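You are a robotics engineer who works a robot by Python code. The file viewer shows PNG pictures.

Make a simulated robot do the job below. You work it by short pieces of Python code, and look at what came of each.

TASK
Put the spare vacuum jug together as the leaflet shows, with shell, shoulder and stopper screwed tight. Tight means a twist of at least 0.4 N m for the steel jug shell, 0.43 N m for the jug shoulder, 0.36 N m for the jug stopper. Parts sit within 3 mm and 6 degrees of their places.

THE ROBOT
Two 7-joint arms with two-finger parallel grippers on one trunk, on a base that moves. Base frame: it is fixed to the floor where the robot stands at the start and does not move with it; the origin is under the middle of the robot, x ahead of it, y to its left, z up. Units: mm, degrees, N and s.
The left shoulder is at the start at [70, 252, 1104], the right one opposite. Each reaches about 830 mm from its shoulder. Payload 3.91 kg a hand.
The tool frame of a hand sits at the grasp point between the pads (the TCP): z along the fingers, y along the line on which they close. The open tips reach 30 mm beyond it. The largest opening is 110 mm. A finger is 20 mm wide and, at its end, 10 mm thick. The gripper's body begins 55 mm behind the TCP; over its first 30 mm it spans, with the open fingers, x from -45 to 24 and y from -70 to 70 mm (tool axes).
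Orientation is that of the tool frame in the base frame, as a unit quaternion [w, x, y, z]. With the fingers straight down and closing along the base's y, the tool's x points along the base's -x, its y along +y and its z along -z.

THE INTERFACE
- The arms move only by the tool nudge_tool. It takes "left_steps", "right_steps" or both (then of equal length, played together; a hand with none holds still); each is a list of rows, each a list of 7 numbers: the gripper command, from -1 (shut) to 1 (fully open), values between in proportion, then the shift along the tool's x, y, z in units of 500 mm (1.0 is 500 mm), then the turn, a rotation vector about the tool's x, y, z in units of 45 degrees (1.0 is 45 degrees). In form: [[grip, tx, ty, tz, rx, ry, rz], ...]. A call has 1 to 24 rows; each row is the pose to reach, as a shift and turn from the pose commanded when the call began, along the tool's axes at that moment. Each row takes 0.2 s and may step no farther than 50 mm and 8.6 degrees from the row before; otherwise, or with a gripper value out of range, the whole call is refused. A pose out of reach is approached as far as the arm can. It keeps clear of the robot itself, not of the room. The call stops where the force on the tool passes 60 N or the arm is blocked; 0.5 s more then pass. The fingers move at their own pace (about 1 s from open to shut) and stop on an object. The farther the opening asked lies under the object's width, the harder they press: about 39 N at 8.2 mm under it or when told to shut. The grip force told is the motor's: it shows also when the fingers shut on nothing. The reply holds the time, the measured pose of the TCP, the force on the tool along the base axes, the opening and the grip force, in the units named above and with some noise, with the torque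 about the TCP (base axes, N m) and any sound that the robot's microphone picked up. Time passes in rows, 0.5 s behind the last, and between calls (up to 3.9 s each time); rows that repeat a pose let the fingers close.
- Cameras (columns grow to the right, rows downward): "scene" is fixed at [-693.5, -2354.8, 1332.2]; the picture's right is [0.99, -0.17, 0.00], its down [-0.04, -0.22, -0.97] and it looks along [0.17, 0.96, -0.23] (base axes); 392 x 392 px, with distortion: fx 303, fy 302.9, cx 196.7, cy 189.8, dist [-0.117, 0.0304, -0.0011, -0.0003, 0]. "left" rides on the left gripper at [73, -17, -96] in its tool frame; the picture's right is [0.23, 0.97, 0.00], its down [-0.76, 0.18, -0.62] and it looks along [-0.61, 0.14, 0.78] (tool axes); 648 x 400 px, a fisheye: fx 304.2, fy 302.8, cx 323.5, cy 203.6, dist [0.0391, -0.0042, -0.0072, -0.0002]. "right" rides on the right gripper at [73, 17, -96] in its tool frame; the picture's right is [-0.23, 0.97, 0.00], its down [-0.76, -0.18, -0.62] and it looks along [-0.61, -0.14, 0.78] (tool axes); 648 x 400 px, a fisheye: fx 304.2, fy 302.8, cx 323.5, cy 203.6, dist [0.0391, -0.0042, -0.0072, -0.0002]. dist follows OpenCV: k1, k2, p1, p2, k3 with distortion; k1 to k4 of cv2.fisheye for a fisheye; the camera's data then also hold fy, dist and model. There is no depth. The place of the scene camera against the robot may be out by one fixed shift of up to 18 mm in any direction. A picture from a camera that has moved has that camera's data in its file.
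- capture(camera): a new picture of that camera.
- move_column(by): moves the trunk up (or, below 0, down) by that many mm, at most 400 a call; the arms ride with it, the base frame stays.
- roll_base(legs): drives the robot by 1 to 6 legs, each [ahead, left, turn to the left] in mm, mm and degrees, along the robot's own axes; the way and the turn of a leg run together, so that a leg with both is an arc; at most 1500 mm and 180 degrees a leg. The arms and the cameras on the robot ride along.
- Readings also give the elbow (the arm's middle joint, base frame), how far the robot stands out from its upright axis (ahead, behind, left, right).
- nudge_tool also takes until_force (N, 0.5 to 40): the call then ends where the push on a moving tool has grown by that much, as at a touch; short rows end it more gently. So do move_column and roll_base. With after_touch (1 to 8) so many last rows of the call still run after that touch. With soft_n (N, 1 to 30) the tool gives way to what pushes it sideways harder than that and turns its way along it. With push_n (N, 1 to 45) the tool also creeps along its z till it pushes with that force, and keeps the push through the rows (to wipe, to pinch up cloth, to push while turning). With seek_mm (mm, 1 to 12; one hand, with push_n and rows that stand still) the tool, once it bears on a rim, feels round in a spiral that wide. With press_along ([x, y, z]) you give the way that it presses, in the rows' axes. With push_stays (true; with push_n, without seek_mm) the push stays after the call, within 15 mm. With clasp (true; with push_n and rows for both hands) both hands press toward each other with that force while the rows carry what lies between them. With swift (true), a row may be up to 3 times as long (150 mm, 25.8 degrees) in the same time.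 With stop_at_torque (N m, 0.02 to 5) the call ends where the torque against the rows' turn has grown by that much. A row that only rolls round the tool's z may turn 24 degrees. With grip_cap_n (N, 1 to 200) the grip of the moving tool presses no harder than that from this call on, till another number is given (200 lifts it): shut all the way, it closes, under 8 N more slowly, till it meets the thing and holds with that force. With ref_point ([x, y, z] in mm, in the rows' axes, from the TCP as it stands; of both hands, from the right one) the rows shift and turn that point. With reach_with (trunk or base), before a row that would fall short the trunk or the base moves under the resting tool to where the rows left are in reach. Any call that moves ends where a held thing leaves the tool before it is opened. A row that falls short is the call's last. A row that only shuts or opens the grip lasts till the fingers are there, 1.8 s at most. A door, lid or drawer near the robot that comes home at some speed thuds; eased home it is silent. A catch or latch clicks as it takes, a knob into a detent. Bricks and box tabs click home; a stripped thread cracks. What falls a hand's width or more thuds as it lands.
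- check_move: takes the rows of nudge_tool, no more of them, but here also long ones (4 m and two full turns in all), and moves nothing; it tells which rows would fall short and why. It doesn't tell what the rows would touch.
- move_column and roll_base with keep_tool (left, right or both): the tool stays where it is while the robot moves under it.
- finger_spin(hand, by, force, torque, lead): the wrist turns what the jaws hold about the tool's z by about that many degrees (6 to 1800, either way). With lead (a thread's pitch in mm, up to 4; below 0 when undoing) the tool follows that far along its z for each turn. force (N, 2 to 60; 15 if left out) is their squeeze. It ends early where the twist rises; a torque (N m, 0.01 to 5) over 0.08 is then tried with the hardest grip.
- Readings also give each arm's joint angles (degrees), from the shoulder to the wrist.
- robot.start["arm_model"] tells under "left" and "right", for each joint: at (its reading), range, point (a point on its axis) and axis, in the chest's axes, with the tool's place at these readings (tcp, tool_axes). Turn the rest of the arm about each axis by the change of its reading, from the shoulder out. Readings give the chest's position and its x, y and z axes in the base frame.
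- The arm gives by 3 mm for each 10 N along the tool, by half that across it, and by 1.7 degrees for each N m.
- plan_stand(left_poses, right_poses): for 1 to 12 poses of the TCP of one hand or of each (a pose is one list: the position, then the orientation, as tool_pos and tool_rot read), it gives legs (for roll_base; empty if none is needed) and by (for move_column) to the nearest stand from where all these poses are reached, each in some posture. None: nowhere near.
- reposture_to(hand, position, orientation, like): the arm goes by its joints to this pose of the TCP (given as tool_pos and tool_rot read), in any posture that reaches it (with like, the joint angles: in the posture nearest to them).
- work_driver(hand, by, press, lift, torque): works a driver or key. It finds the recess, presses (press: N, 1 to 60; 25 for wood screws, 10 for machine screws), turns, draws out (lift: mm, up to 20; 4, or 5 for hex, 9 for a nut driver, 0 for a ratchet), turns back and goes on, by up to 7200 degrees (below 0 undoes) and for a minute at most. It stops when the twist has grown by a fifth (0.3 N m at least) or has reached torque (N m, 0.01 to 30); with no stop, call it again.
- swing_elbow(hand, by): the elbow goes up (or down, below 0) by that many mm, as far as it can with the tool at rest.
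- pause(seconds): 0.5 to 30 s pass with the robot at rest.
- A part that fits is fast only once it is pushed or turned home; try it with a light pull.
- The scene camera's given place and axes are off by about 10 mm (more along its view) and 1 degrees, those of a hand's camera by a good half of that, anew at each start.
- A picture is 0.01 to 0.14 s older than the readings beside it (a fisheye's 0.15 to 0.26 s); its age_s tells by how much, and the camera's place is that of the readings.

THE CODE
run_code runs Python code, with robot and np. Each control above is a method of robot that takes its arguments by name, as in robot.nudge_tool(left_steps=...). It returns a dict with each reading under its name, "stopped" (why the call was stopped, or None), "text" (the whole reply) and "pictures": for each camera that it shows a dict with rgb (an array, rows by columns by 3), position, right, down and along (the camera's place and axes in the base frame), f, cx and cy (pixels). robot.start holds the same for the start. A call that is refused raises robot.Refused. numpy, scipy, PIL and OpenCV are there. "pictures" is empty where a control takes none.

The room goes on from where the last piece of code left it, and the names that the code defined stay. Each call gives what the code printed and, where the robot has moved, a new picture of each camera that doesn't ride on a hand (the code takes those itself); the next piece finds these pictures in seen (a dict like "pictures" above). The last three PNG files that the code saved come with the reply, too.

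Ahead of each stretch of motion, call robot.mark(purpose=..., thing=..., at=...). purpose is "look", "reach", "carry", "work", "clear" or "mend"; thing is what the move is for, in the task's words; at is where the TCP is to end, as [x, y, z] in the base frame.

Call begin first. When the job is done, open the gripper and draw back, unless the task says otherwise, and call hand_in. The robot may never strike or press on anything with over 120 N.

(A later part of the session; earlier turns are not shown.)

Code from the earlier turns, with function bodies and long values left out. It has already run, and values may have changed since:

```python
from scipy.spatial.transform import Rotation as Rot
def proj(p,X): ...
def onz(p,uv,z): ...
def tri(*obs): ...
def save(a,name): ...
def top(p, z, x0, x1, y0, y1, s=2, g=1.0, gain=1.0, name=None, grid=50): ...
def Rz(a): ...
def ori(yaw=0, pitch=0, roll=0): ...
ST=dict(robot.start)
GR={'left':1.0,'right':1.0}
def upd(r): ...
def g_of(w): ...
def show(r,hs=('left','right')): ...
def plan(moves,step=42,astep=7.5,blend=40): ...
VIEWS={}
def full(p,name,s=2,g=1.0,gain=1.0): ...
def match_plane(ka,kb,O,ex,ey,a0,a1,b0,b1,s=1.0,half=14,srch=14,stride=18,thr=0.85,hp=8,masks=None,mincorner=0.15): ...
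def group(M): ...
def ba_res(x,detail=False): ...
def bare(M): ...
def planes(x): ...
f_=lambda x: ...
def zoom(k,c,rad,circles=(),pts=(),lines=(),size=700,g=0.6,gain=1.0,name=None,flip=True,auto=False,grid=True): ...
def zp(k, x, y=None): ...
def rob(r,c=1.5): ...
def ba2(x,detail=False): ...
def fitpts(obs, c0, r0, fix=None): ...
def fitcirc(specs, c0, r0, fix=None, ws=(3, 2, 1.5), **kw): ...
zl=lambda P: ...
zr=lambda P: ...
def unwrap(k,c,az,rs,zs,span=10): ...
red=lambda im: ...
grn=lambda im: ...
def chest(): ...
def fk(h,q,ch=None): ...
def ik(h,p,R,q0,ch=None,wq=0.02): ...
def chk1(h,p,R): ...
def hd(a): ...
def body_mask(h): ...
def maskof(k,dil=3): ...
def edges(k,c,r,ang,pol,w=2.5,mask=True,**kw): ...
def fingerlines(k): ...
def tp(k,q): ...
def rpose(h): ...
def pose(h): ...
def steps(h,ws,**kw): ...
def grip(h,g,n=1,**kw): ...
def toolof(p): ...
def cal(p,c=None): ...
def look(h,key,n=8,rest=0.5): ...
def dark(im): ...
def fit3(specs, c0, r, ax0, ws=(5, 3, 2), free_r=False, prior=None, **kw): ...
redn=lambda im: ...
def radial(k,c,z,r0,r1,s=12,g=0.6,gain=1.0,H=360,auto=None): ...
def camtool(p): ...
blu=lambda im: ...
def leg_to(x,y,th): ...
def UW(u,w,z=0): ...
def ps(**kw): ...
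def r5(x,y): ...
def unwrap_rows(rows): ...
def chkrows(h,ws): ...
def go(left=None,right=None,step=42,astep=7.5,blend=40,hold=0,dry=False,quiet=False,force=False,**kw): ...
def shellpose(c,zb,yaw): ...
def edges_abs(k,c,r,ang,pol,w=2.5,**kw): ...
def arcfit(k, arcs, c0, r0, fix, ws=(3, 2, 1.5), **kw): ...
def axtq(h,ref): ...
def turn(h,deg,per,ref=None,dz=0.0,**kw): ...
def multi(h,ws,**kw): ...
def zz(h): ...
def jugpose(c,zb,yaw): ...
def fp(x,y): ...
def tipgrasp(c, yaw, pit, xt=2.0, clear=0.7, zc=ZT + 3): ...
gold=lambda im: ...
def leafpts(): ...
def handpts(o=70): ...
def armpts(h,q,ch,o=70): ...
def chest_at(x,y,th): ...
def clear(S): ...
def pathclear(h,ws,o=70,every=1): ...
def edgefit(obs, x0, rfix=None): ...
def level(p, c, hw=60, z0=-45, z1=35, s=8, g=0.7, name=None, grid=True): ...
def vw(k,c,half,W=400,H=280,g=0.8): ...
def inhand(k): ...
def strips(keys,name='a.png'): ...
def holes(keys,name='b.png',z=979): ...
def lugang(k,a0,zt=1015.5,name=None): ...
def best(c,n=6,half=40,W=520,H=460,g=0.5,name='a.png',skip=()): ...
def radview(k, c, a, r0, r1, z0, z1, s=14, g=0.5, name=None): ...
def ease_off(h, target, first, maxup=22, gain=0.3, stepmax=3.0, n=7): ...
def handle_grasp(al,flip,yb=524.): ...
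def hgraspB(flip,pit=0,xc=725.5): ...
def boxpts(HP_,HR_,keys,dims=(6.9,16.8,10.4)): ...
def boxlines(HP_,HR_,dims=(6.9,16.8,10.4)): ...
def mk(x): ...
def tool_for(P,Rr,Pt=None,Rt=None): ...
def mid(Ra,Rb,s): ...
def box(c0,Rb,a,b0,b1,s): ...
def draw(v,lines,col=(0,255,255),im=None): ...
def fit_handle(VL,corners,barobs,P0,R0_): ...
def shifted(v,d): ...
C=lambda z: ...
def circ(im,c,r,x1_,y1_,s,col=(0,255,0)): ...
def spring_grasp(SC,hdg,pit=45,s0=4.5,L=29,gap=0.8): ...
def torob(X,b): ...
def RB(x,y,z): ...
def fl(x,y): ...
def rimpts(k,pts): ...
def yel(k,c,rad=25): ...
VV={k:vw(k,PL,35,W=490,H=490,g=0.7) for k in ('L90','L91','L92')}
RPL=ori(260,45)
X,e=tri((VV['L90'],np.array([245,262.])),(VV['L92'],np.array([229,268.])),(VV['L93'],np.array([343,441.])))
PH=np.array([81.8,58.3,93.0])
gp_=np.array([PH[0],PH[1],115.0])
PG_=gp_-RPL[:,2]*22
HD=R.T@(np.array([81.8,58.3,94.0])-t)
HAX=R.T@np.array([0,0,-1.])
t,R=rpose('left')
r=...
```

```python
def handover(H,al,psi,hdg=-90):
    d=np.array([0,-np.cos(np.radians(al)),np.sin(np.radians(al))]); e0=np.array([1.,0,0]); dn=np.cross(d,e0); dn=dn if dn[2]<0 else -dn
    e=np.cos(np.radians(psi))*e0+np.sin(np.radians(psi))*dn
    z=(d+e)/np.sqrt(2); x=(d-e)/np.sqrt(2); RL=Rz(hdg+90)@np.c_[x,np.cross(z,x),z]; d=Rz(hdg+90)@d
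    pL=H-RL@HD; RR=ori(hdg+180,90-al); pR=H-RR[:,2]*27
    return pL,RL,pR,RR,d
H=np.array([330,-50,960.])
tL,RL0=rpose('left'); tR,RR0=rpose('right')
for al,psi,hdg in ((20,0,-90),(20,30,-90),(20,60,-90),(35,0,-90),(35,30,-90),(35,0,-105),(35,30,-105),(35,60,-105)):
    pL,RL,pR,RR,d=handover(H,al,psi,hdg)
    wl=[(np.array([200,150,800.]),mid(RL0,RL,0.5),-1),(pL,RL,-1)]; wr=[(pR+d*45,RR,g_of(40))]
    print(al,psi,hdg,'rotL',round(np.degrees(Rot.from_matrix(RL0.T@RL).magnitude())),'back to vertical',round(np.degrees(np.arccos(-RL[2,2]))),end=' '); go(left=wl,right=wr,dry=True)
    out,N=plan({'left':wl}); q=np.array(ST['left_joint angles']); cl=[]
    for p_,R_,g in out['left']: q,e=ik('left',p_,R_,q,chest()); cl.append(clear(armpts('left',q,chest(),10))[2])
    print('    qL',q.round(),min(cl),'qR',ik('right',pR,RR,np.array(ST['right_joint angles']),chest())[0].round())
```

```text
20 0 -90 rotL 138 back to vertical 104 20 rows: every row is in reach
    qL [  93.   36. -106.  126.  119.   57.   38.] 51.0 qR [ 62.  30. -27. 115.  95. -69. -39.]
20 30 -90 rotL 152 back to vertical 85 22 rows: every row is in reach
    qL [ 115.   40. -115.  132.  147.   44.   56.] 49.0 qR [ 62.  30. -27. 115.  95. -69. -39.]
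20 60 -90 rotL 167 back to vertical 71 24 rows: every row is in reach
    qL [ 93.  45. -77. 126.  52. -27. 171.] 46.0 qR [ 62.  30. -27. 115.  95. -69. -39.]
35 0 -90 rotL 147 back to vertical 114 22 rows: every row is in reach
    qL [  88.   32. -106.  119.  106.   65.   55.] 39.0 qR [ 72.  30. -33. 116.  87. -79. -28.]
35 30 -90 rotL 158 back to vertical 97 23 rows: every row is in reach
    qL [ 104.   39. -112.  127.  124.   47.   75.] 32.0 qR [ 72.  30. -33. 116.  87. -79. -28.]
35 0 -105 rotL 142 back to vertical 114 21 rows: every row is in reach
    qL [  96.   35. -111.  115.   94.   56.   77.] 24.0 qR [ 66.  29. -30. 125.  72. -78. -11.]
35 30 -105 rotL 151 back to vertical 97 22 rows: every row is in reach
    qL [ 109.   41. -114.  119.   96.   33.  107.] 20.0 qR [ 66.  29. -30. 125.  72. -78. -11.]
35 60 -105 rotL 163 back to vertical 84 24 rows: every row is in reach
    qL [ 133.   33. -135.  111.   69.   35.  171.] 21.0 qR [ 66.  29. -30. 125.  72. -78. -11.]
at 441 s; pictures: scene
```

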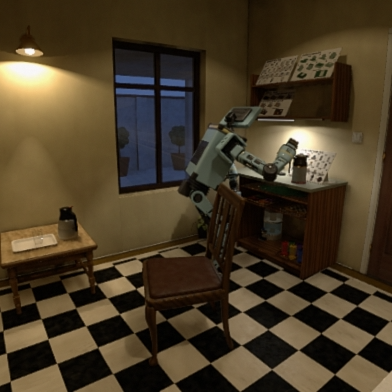

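```python
H=np.array([325,-60,960.]); pL,RL,pR,RR,dH=handover(H,18,15,-90)
wl=[(np.array([185,140,800.]),mid(RL0,RL,0.5),-1),(pL,RL,-1)]; wr=[(pR+dH*40,RR,g_of(38))]
robot.mark(purpose='mend',thing='yellow plunger (turn it over by a hand-over)',at=[float(v) for v in pL])
r=go(left=wl,right=wr,step=38,astep=7)
look('left','L97'); look('right','R81',rest=0); full(cal('L97'),'a.png',g=0.6); full(cal('R81'),'b.png',g=0.6)
```

```text
t 446.3 stopped: None
  left [306.6, -19.9, 951.8] z [0.683, -0.729, 0.04] yaw 138.4 F [-0.2, -0.5, 0.2] T [-0.03, -0.01, 0.0] open 7.2 gf 24.4 
     q [78.2, 39.5, -83.3, 131.6, 146.2, 40.4, 17.6] elb [138.5, 424.5, 931.8]
  right [324.6, -123.6, 980.1] z [-0.001, 0.951, -0.31] yaw 90.1 F [0.1, -0.6, 0.7] T [0.0, -0.04, 0.04] open 38.1 gf 0.1 
     q [58.3, 35.7, -20.9, 116.0, 102.4, -70.6, -42.8] elb [107.4, -458.5, 883.5]
  >> left joints allow a turn about the tool's z of: [240.0, -180.0]
  >> right joints allow a turn about the tool's z of: [260.0, -130.0]
  >> stops so far: 2
at 447 s; pictures: scene, a.png, b.png
```

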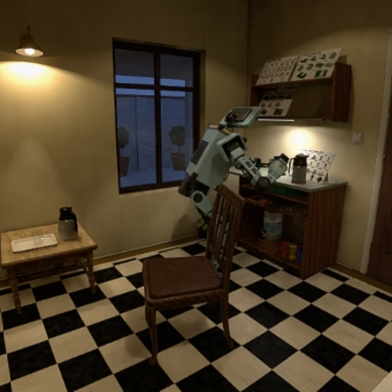

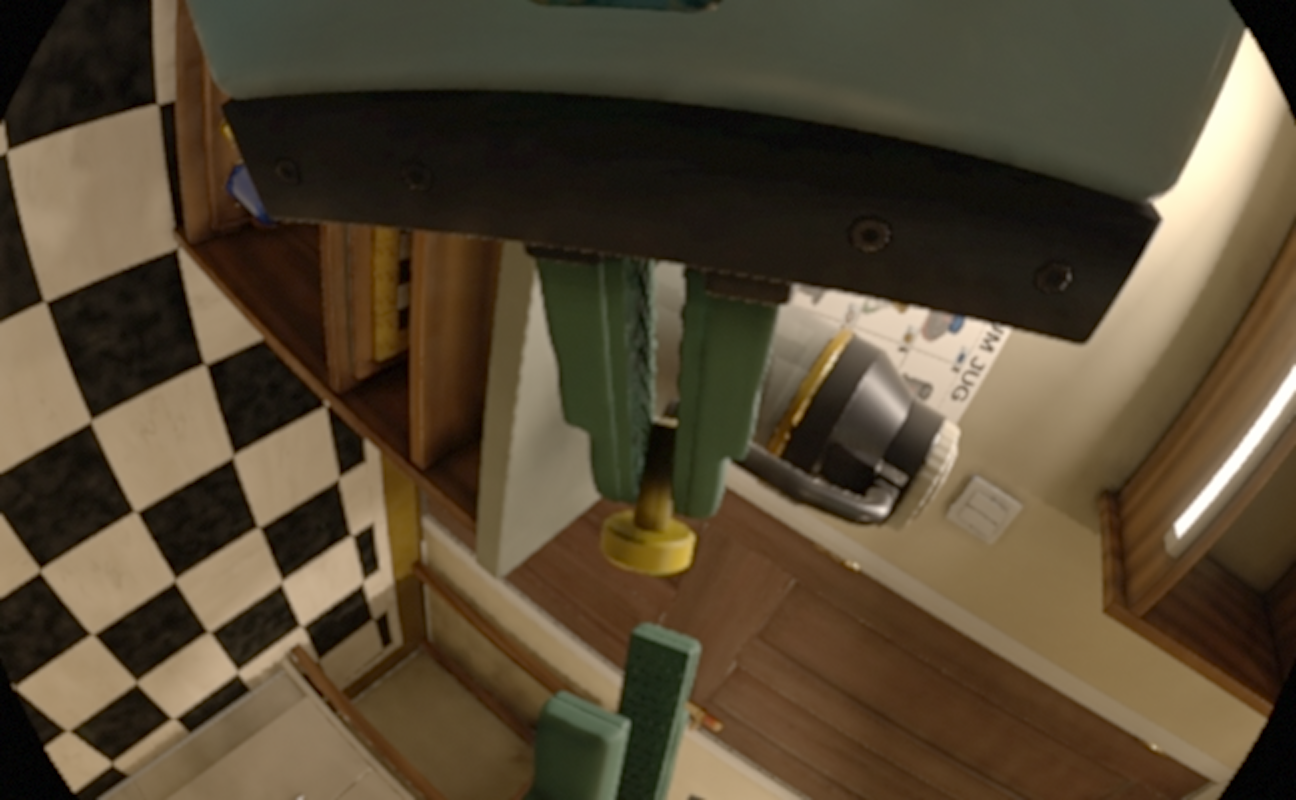

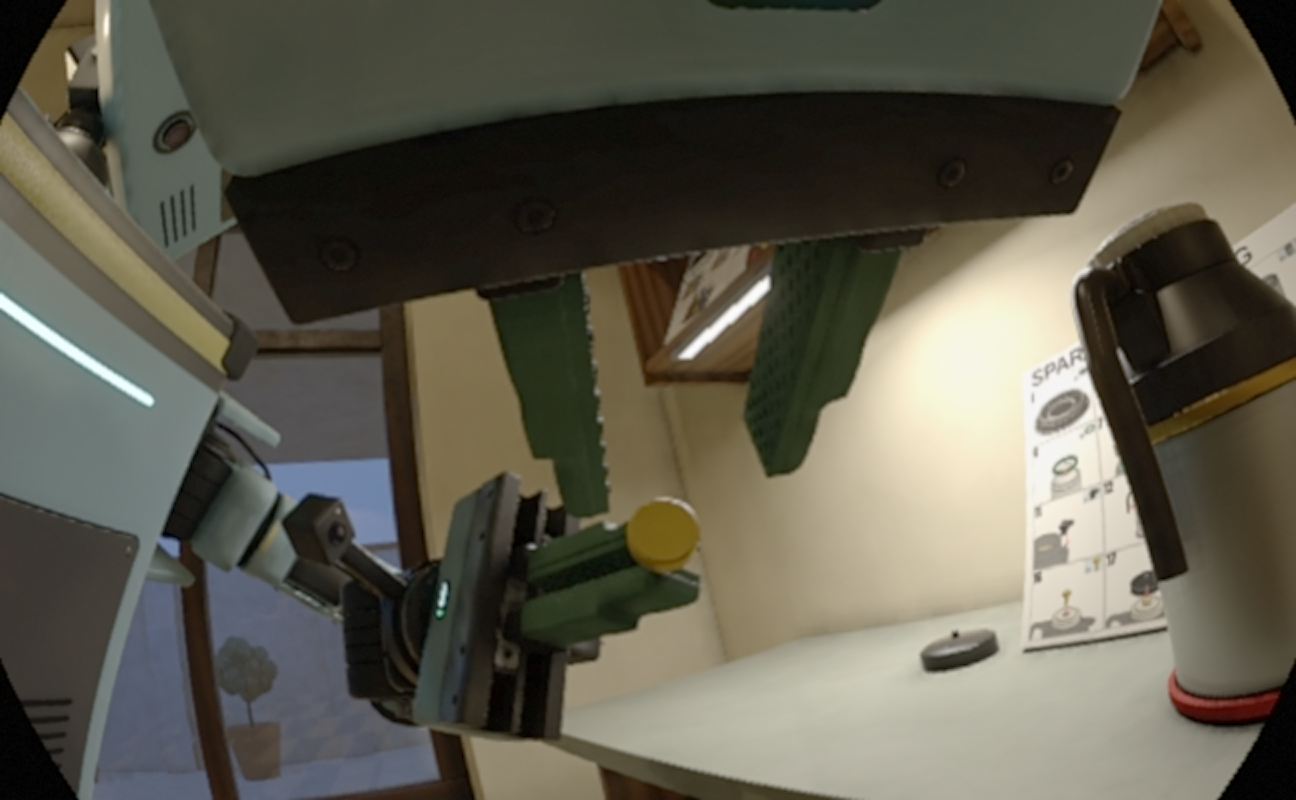

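```python
tl,Rl=toolof(VIEWS['L97']); tr,Rr=toolof(VIEWS['R81'])
Hc=tl+Rl@HD; dd=Rl@HAX; print('head by left kinematics',Hc,'in right tool',Rr.T@(Hc-tr),'axis',Rr.T@dd)
VA=vw('L97',Hc+dd*22,50,W=760,H=760,g=0.7); VB=vw('R81',Hc,50,W=760,H=760,g=0.7)
def fingerlines(t,R,o):
    L=[]
    for s_ in (-1,1):
        c=[t+R@np.array([x,s_*y,30.]) for x,y in ((-10,o/2),(10,o/2),(10,o/2+10),(-10,o/2+10))]
        L+=[(c[i],c[(i+1)%4]) for i in range(4)]
    return L
def circlines(c,r,ax):
    P=circ(c,r,np.arange(0,361,15.),ax); return [(P[i],P[i+1]) for i in range(len(P)-1)]
Ls=fingerlines(tr,Rr,38.1)+circlines(Hc+dd*4,10.7,dd)+circlines(Hc-dd*4,10.7,dd)+fingerlines(tl,Rl,7.2)
save(np.hstack([draw(VA,Ls),draw(VB,Ls)]),'a.png')
```

```text
head by left kinematics [323.03 -57.93 958.89] in right tool [-0.21  1.38 68.79] axis [ 0.01  0.01 -1.  ]
at 447 s; pictures: a.png
```

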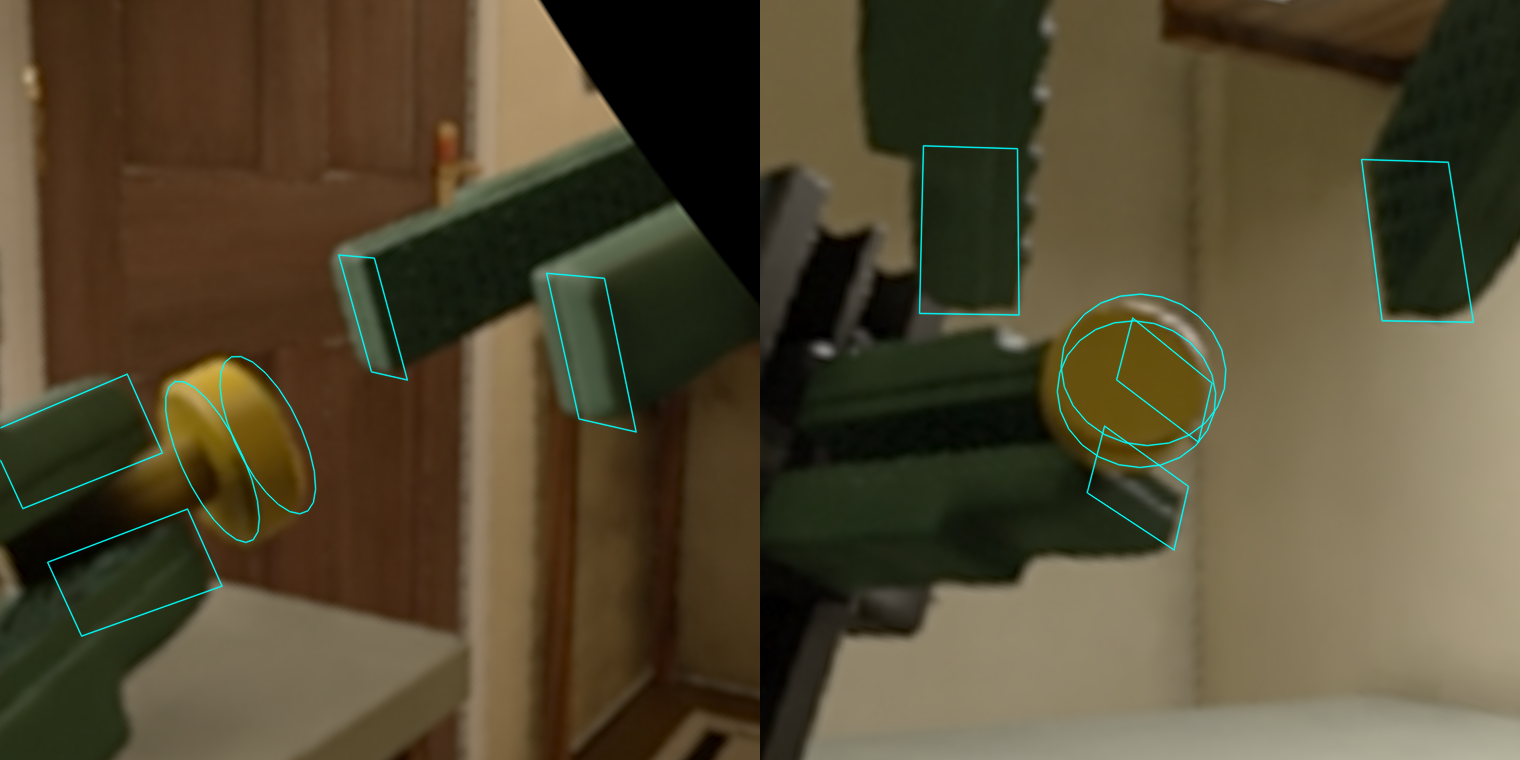

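```python
tr,Rr=rpose('right'); tg=tr+Rr@np.array([0.5,3.2,43.0])
robot.mark(purpose='mend',thing='yellow plunger (turn it over by a hand-over)',at=[float(v) for v in tg])
r=go(right=[(tr+Rr@np.array([0.5,3.2,22.0]),Rr,g_of(34)),(tg,Rr,g_of(30))],step=14,blend=10,hold=1)
look('left','L98'); look('right','R82',rest=0)
tl,Rl=toolof(VIEWS['L98']); tr,Rr=toolof(VIEWS['R82'])
Hc=tl+Rl@HD; dd=Rl@HAX; print('head in right tool',Rr.T@(Hc-tr),'axis',Rr.T@dd)
VA=vw('L98',Hc,35,W=760,H=760,g=0.7); VB=vw('R82',Hc,35,W=760,H=760,g=0.7)
Ls=fingerlines(tr,Rr,ST['right_opening'])+circlines(Hc+dd*4,10.7,dd)+circlines(Hc-dd*4,10.7,dd)
save(np.hstack([draw(VA,Ls),draw(VB,Ls)]),'a.png')
```

```text
t 448.0 stopped: None
  right [321.8, -80.7, 969.0] z [-0.002, 0.951, -0.309] yaw 90.2 F [0.2, 0.2, -0.6] T [-0.01, 0.0, -0.04] open 29.9 gf 0.2 
     q [59.0, 31.5, -25.9, 116.3, 96.5, -67.7, -40.6] elb [117.6, -434.4, 870.2]
  >> right joints allow a turn about the tool's z of: [260.0, -130.0]
  >> stops so far: 2
head in right tool [ 2.33 -1.26 25.23] axis [ 0.01  0.01 -1.  ]
at 448 s; pictures: scene, a.png
```

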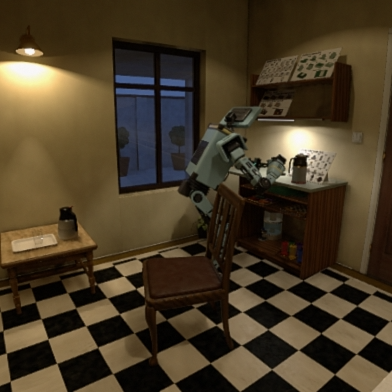

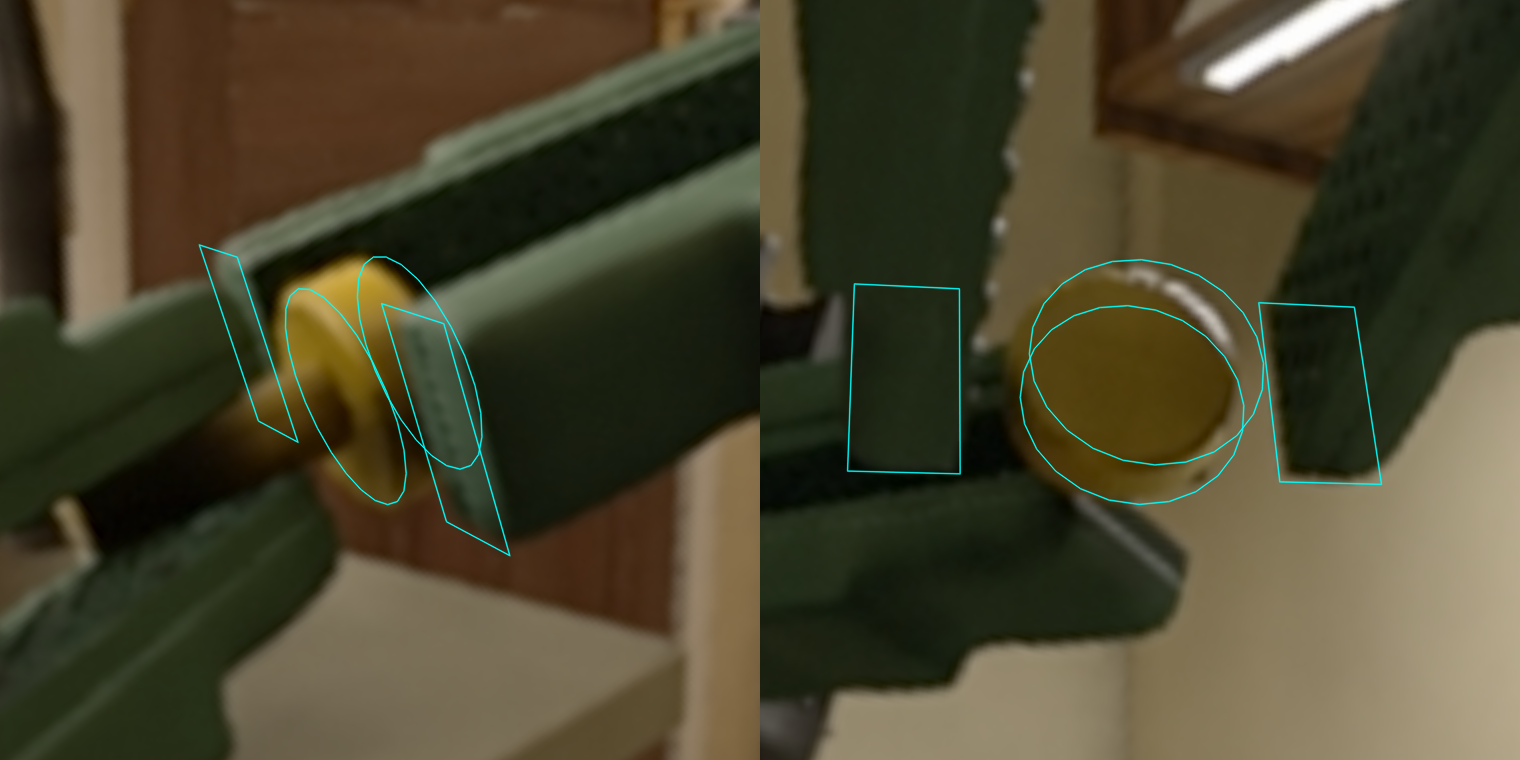

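```python
d_=[1.5/500,0.6/500,1.2/500]
rows=[[g_of(27),*d_,0,0,0]]+[[-1,*d_,0,0,0]]*5
r=upd(robot.nudge_tool(right_steps=rows,grip_cap_n=25)); GR['right']=-1; show(r)
look('left','L99',rest=0); look('right','R83',rest=0)
tl,Rl=toolof(VIEWS['L99']); tr,Rr=toolof(VIEWS['R83'])
Hc=tl+Rl@HD; dd=Rl@HAX; print('head in right tool',Rr.T@(Hc-tr),'axis',Rr.T@dd)
VA=vw('L99',Hc,35,W=760,H=760,g=0.7); VB=vw('R83',Hc,35,W=760,H=760,g=0.7)
save(np.hstack([VA['rgb'],VB['rgb']]),'a.png')
```

```text
t 450.1 stopped: None
  left [306.3, -19.9, 951.7] z [0.682, -0.73, 0.039] yaw 138.3 F [-0.5, -0.3, 0.4] T [0.01, 0.01, -0.05] open 7.2 gf 24.0 
     q [78.2, 39.5, -83.3, 131.6, 146.1, 40.3, 17.7] elb [137.7, 423.8, 935.9]
  right [321.4, -83.1, 966.7] z [-0.0, 0.95, -0.311] yaw 90.1 F [0.3, 0.8, 0.2] T [0.01, -0.01, 0.02] open 20.2 gf 22.1 
     q [58.8, 31.5, -26.0, 116.5, 96.2, -67.5, -40.6] elb [112.9, -431.1, 871.3]
  >> right joints allow a turn about the tool's z of: [260.0, -130.0]
  >> stops so far: 2
head in right tool [-0.39 -1.41 26.44] axis [ 0.01  0.01 -1.  ]
at 450 s; pictures: scene, a.png
```

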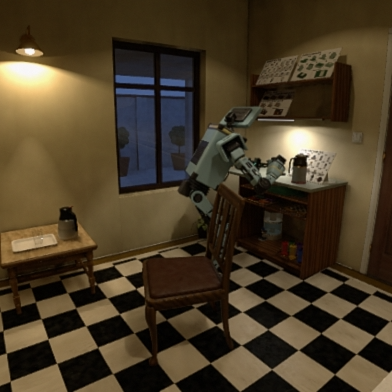

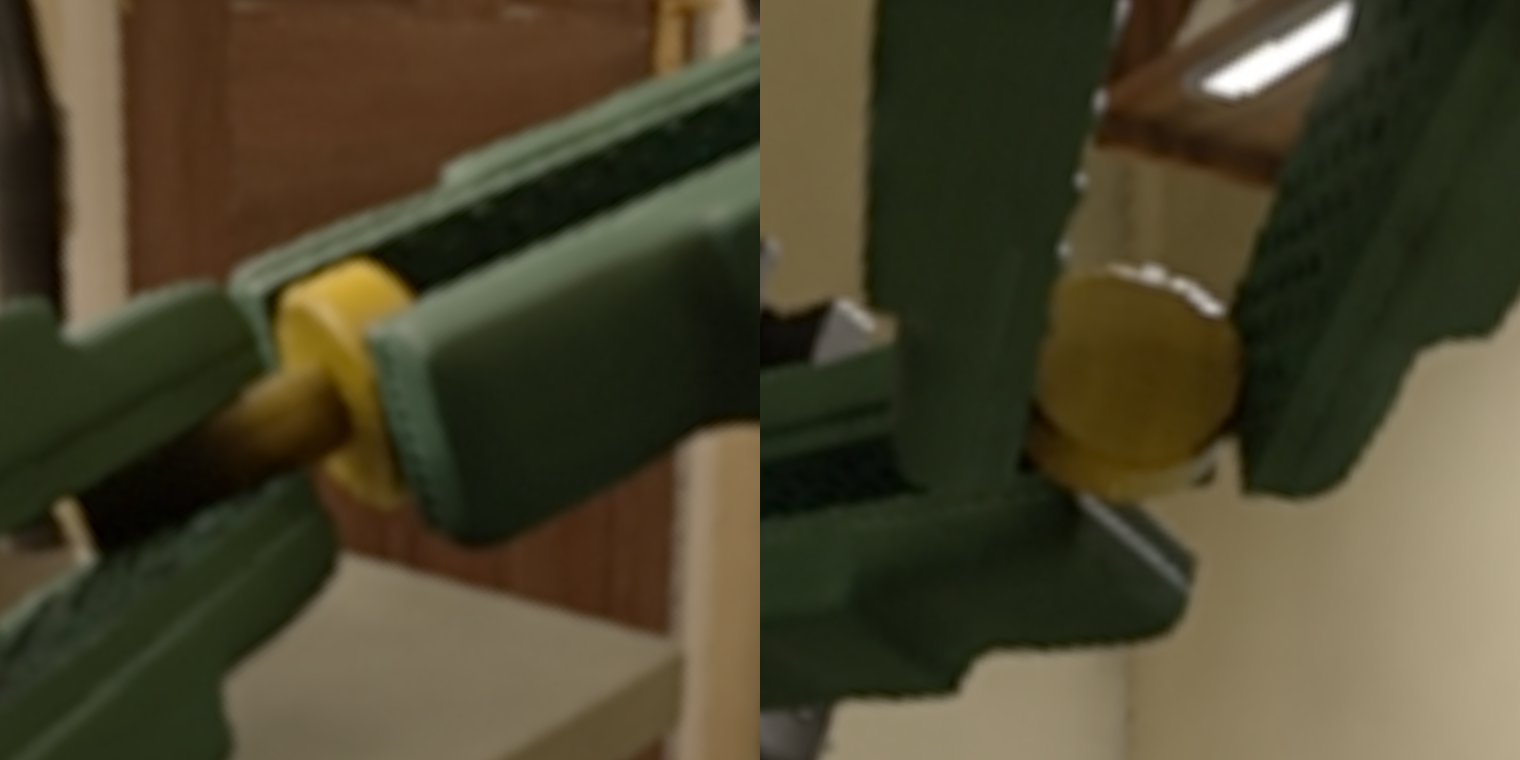

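```python
robot.mark(purpose='clear',thing='yellow plunger',at=[float(v) for v in tl-Rl[:,2]*25])
rows=[[g_of(22),0,0,0,0,0,0],[g_of(30),0,0,-8/500,0,0,0],[g_of(40),0,0,-25/500,0,0,0]]
r=upd(robot.nudge_tool(left_steps=rows)); GR['left']=g_of(40); show(r)
look('left','L100'); look('right','R84',rest=0)
tr,Rr=toolof(VIEWS['R84']); c=tr+Rr@np.array([0,0,40.])
VA=vw('L100',c,35,W=760,H=760,g=0.7); VB=vw('R84',c,35,W=760,H=760,g=0.7)
ax_=Rr[:,2]; Ls=fingerlines(tr,Rr,ST['right_opening'])+circlines(tr+ax_*22.5,10.7,ax_)+circlines(tr+ax_*30.5,10.7,ax_)+circlines(tr+ax_*30.5,4,ax_)+circlines(tr+ax_*57,4,ax_)
save(np.hstack([draw(VA,Ls),draw(VB,Ls)]),'a.png')
```

```text
t 451.5 stopped: None
  left [290.8, -3.2, 950.5] z [0.682, -0.73, 0.044] yaw 138.9 F [-0.2, -0.1, -1.0] T [0.01, 0.0, 0.0] open 40.5 gf 0.0 
     q [75.9, 43.2, -83.0, 135.1, 143.8, 40.0, 18.5] elb [118.3, 441.7, 936.0]
  right [321.4, -83.2, 966.6] z [0.002, 0.951, -0.309] yaw 90.0 F [-0.7, -0.2, 0.0] T [-0.01, -0.04, 0.01] open 20.2 gf 23.0 
     q [58.7, 31.5, -26.0, 116.5, 96.2, -67.5, -40.6] elb [112.9, -431.1, 871.3]
  >> left joints allow a turn about the tool's z of: [240.0, -180.0]
  >> stops so far: 2
at 452 s; pictures: scene, a.png
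```

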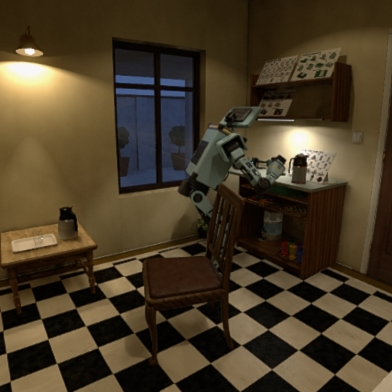

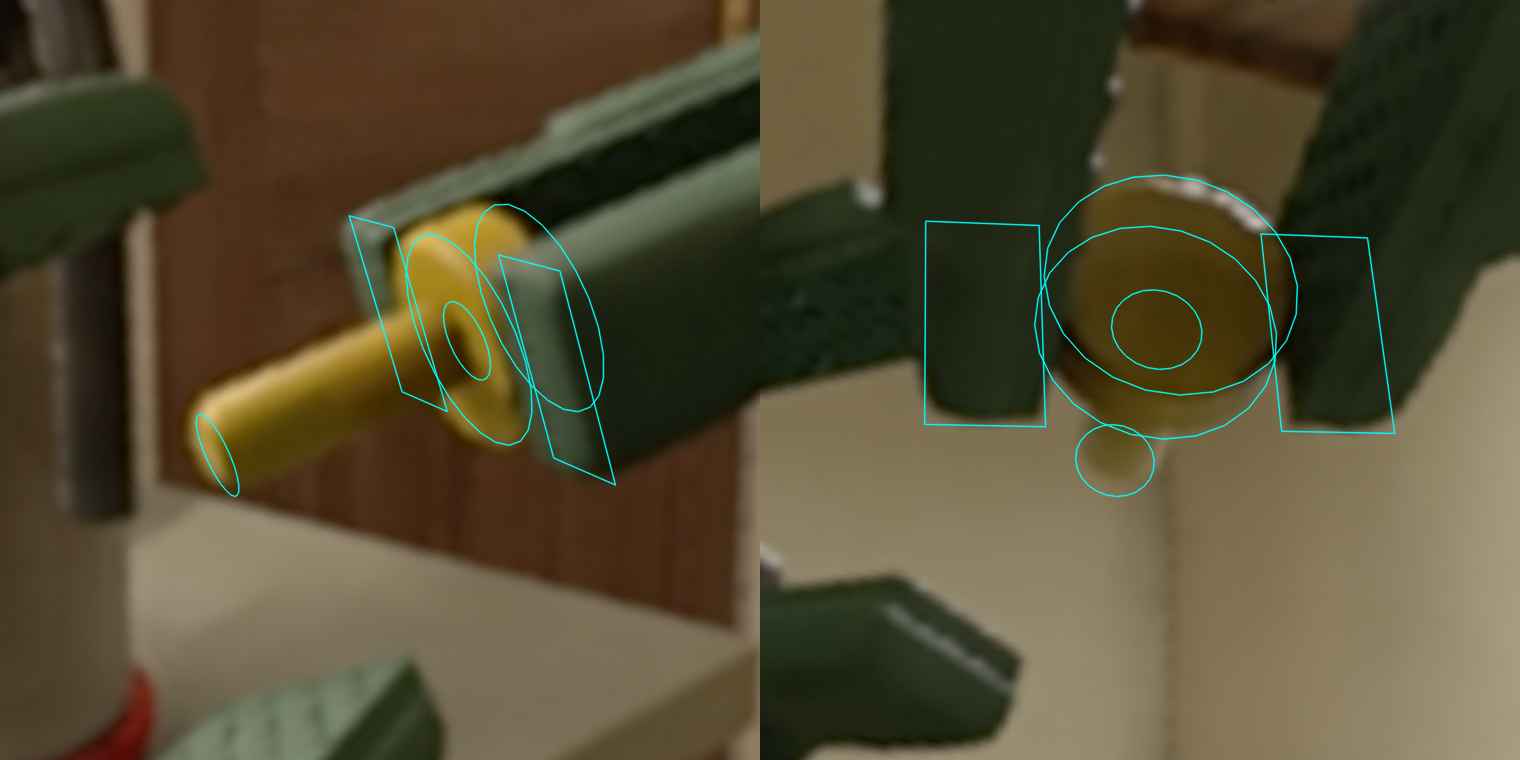

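```python
tL,RL0=rpose('left'); tR,RR0=rpose('right')
RPJ=ori(80,0); RLID=ori(-15,0)
wr=[(np.array([335,-90,1060.]),ori(88,36),-1),(np.array([342,-48,1135.]),RPJ,-1)]
wl=[(np.array([290,110,950.]),mid(RL0,RLID,0.35),g_of(60)),(np.array([362,308,905.]),RLID,g_of(96))]
pathclear('left',wl,every=2); pathclear('right',wr,every=3)
go(left=wl,right=wr,dry=True)
ch=chest_at(132.1,-24,0.9)
for yw in (5,-15,-40):
    for z in (905,832):
        q,e=ik('left',np.array([630,305,z*1.]),ori(yw,0),np.array([127,33,-122,44,115,-77,26.]),ch); print(yw,z,clear(armpts('left',q,ch,96)),q.round())
```

```text
[291.   7. 951.] [423. 686. 137. 228.] [ 79.  46. -84. 136. 148.  37.  17.] 0.0
[290.  46. 950.] [412. 669. 139. 236.] [ 97.  57. -95. 138. 163.  26.   9.] 0.0
[291.  85. 950.] [398. 653. 131. 247.] [ 131.   60. -126.  137.  163.   14.   16.] 0.0
[296. 124. 946.] [384. 635. 125. 256.] [ 154.   56. -146.  133.  163.   -0.   17.] 0.0
[308. 160. 939.] [363. 609. 102. 263.] [ 158.   57. -146.  126.  132.  -18.   43.] 0.0
[322. 197. 930.] [345. 577.  84. 274.] [ 159.   54. -146.  120.  129.  -32.   38.] 0.0
[335. 234. 922.] [332. 545.  76. 283.] [ 160.   51. -146.  114.  125.  -43.   33.] 0.0
[348. 270. 914.] [325. 515.  75. 289.] [ 159.   48. -146.  109.  119.  -52.   29.] 0.0
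[360. 302. 906.] [316. 493.  76. 298.] [ 157.   45. -146.  105.  113.  -58.   25.] 0.0
[362. 308. 905.] [315. 489.  76. 300.] [ 157.   45. -146.  105.  111.  -59.   25.] 0.0
[323. -84. 976.] [402. 668. 184. 170.] [ 62.  32. -27. 117.  95. -70. -37.] 0.0
[ 331.  -87. 1030.] [431. 655. 236. 176.] [ 84.  32. -35. 116.  91. -87. -19.] 0.0
[ 337.  -79. 1078.] [450. 638. 273. 198.] [ 103.   25.  -44.  108.   91. -104.   -7.] 0.0
[ 341.  -56. 1120.] [452. 618. 309. 217.] [ 123.   16.  -60.   93.   97. -114.   -0.] 0.0
[ 342.  -48. 1135.] [452. 611. 321. 222.] [ 132.   13.  -69.   87.  102. -114.   -1.] 0.0
18 rows: every row is in reach
5 905 [ 58. 250.  76. 226.] [ 142.   55. -123.  105.  100.  -73.   49.]
5 832 [ 30. 250.   3. 226.] [ 134.   53. -126.  102.   94.  -65.   50.]
-15 905 [ 74. 235.  76. 223.] [ 141.   55. -122.  105.   99.  -74.   29.]
-15 832 [ 47. 235.   3. 223.] [ 134.   53. -126.  102.   94.  -65.   30.]
-40 905 [ 73. 228.  76. 218.] [ 140.   55. -121.  105.   99.  -74.    4.]
-40 832 [ 58. 228.   3. 218.] [ 133.   53. -125.  102.   94.  -65.    5.]
at 452 s; pictures: scene
```

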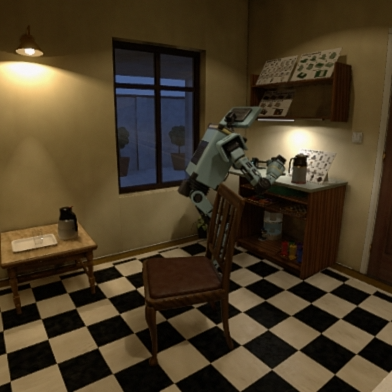

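```python
robot.mark(purpose='carry',thing='yellow plunger',at=[608,-52,1135])
r=go(left=wl,right=wr,step=36,astep=7)
```

```text
t 457.1 stopped: None
  left [362.1, 307.3, 907.1] z [0.004, -0.003, -1.0] yaw -14.9 F [-0.3, 0.2, -0.7] T [0.0, 0.02, 0.02] open 95.4 gf 0.0 
     q [141.6, 54.7, -123.1, 105.0, 99.3, -73.1, 28.9] elb [129.2, 492.0, 1178.8]
  right [342.3, -45.7, 1136.0] z [-0.001, 0.002, -1.0] yaw 79.8 F [0.5, 0.4, -0.6] T [-0.02, 0.01, -0.01] open 20.2 gf 23.3 
     q [140.5, 15.4, -81.9, 86.5, 110.9, -104.4, -3.3] elb [247.8, -327.6, 1237.0]
  >> left joints allow a turn about the tool's z of: [200.0, -140.0]
  >> right joints allow a turn about the tool's z of: [190.0, -170.0]
  >> stops so far: 2
at 457 s; pictures: scene
```

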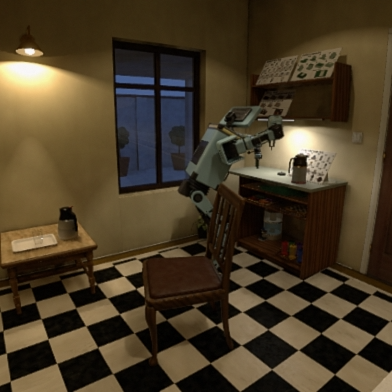

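```python
r=upd(robot.roll_base(legs=[leg_to(132,-24,0.9)])); show(r); print(r['robot x, y, heading'])
look('right','R85'); look('left','L101',rest=0); full(cal('R85'),'a.png',g=0.7); full(cal('L101'),'b.png',g=0.7)
print(toolof(VIEWS['R85'])[0],toolof(VIEWS['L101'])[0])
top(cal('R85'),1044.5,558,658,-102,-2,s=8,g=0.9,grid=10,name='c.png');
```

```text
t 459.3 stopped: None
  left [629.7, 305.7, 905.9] z [0.002, 0.002, -1.0] yaw -15.1 F [-0.2, 0.0, -0.3] T [-0.03, 0.03, -0.02] open 95.4 gf 0.0 
     q [141.7, 54.6, -123.2, 105.1, 99.1, -73.2, 29.1] elb [396.9, 488.7, 1179.7]
  right [610.3, -48.7, 1135.2] z [-0.001, 0.002, -1.0] yaw 79.8 F [0.3, -0.6, -0.9] T [-0.01, -0.01, -0.01] open 20.2 gf 22.5 
     q [140.5, 15.5, -81.8, 86.6, 110.9, -104.4, -3.3] elb [514.6, -329.7, 1238.6]
  >> stops so far: 2
[137.2, -22.7, 1.3]
[ 610.   -48.8 1135.4] [629.7 305.6 906.4]
at 460 s; pictures: scene, a.png, b.png, c.png
```

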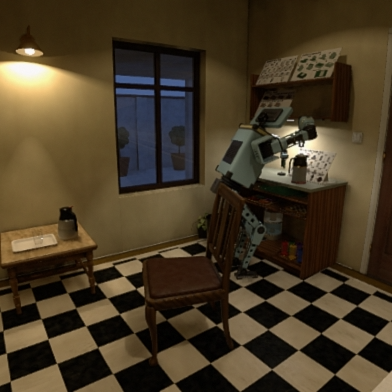

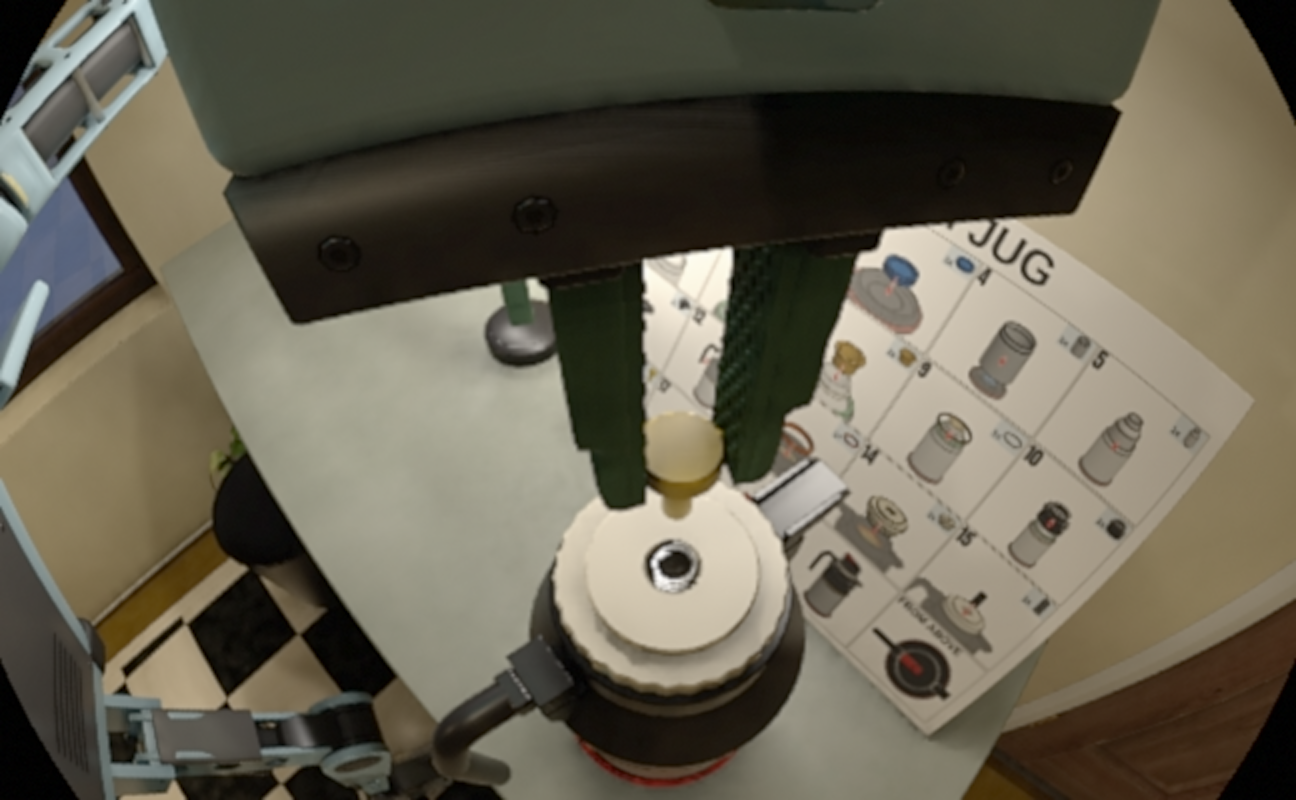

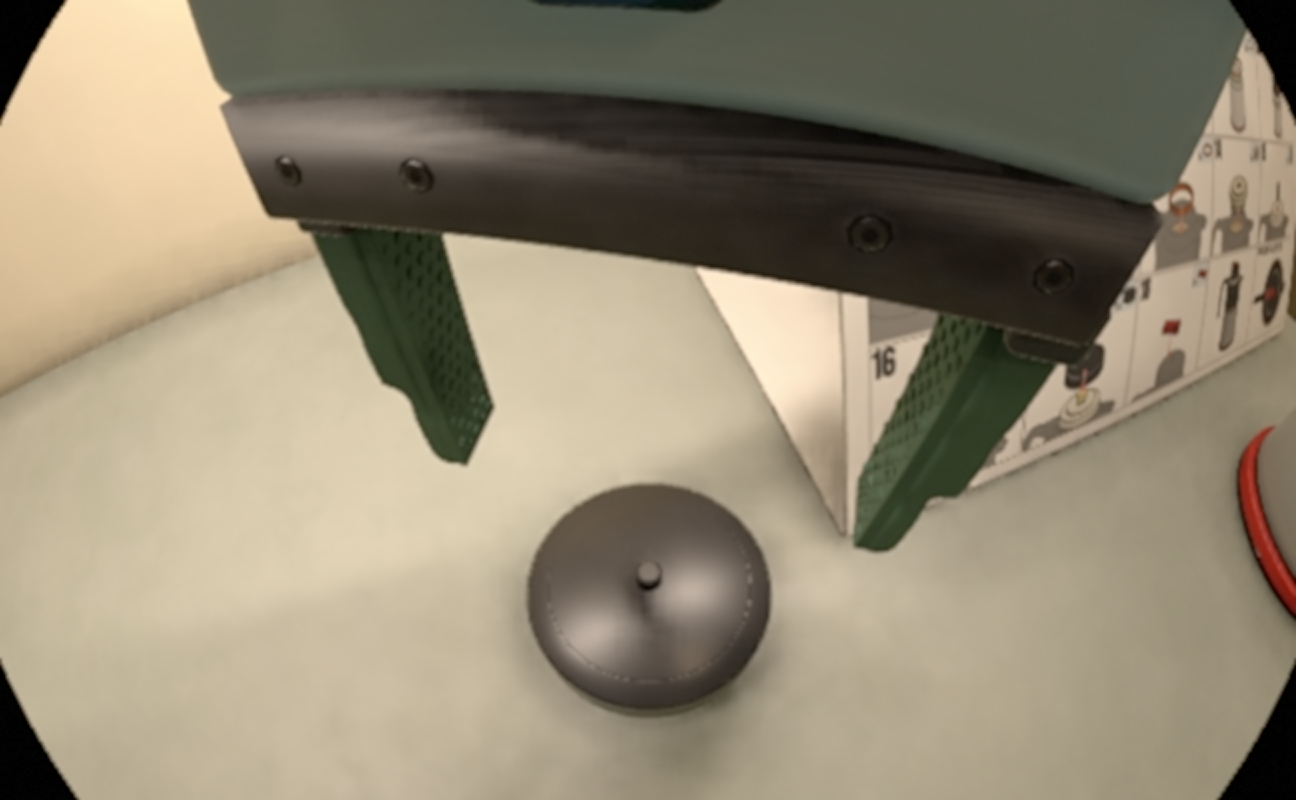

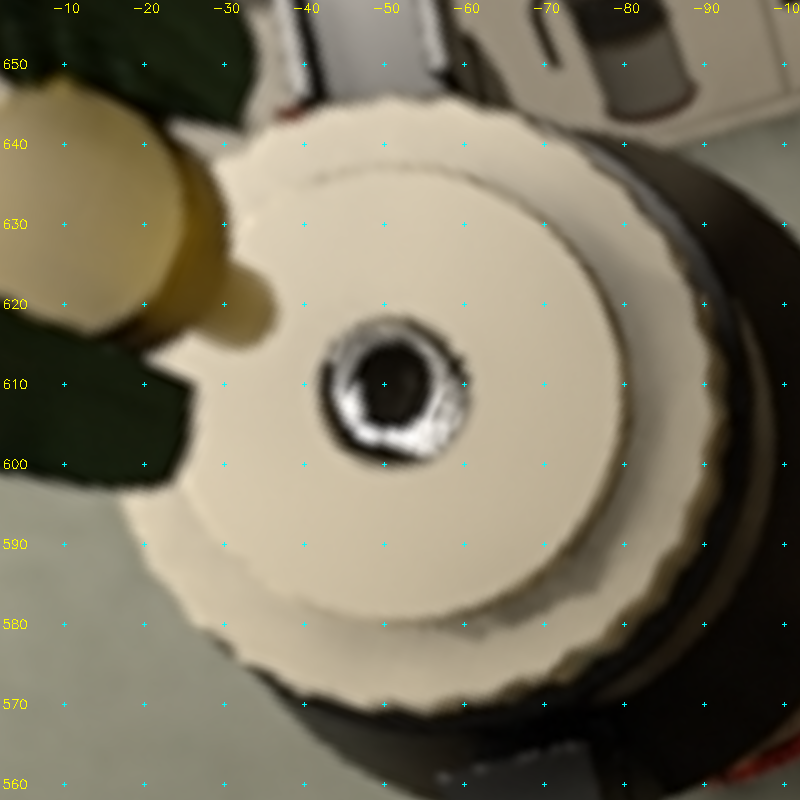

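```python
p=cal('R85'); tr,Rr=toolof(VIEWS['R85'])
tip=onz(p,proj(p,np.array([619.7,-31.3,1044.5])),tr[2]-56.5); print('tip',tip,Rr.T@(tip-tr))
xb=fitcirc([('R85',(100,260),-1)],(609,-51.3,1044.5),28.4,fix={'z':1044.5})
# lid: peg top from several views
Vs={k:vw(k,np.array([628,304,826.]),48,W=520,H=520,g=0.5) for k in ('L101','L7','L89','R80','L85','L20')}
for k in Vs: print(k,cal(k)['position'].round())
ims=[v['rgb'] for v in Vs.values()]; save(np.vstack([np.hstack(ims[:3]),np.hstack(ims[3:])]),'a.png')
top(cal('L101'),818,578,678,254,354,s=8,g=0.6,grid=10,name='b.png')
level(cal('L7'),np.array([628,304,815.]),hw=50,z0=-35,z1=35,s=10,g=0.5,name='c.png');
```

```text
tip [ 611.04  -47.09 1078.9 ] [-1.76 -0.82 56.5 ]
circle [ 608.67  -51.49 1044.5    28.01] res 0.06 n [54]
L101 [ 554.  311. 1002.]
L7 [505. 446. 970.]
L89 [ 158.   34. 1131.]
R80 [ 319. -377. 1035.]
L85 [ 467.  -78. 1106.]
L20 [ 652.  481. 1070.]
right = [-0.76 -0.66  0.  ]
at 460 s; pictures: a.png, b.png, c.png
```

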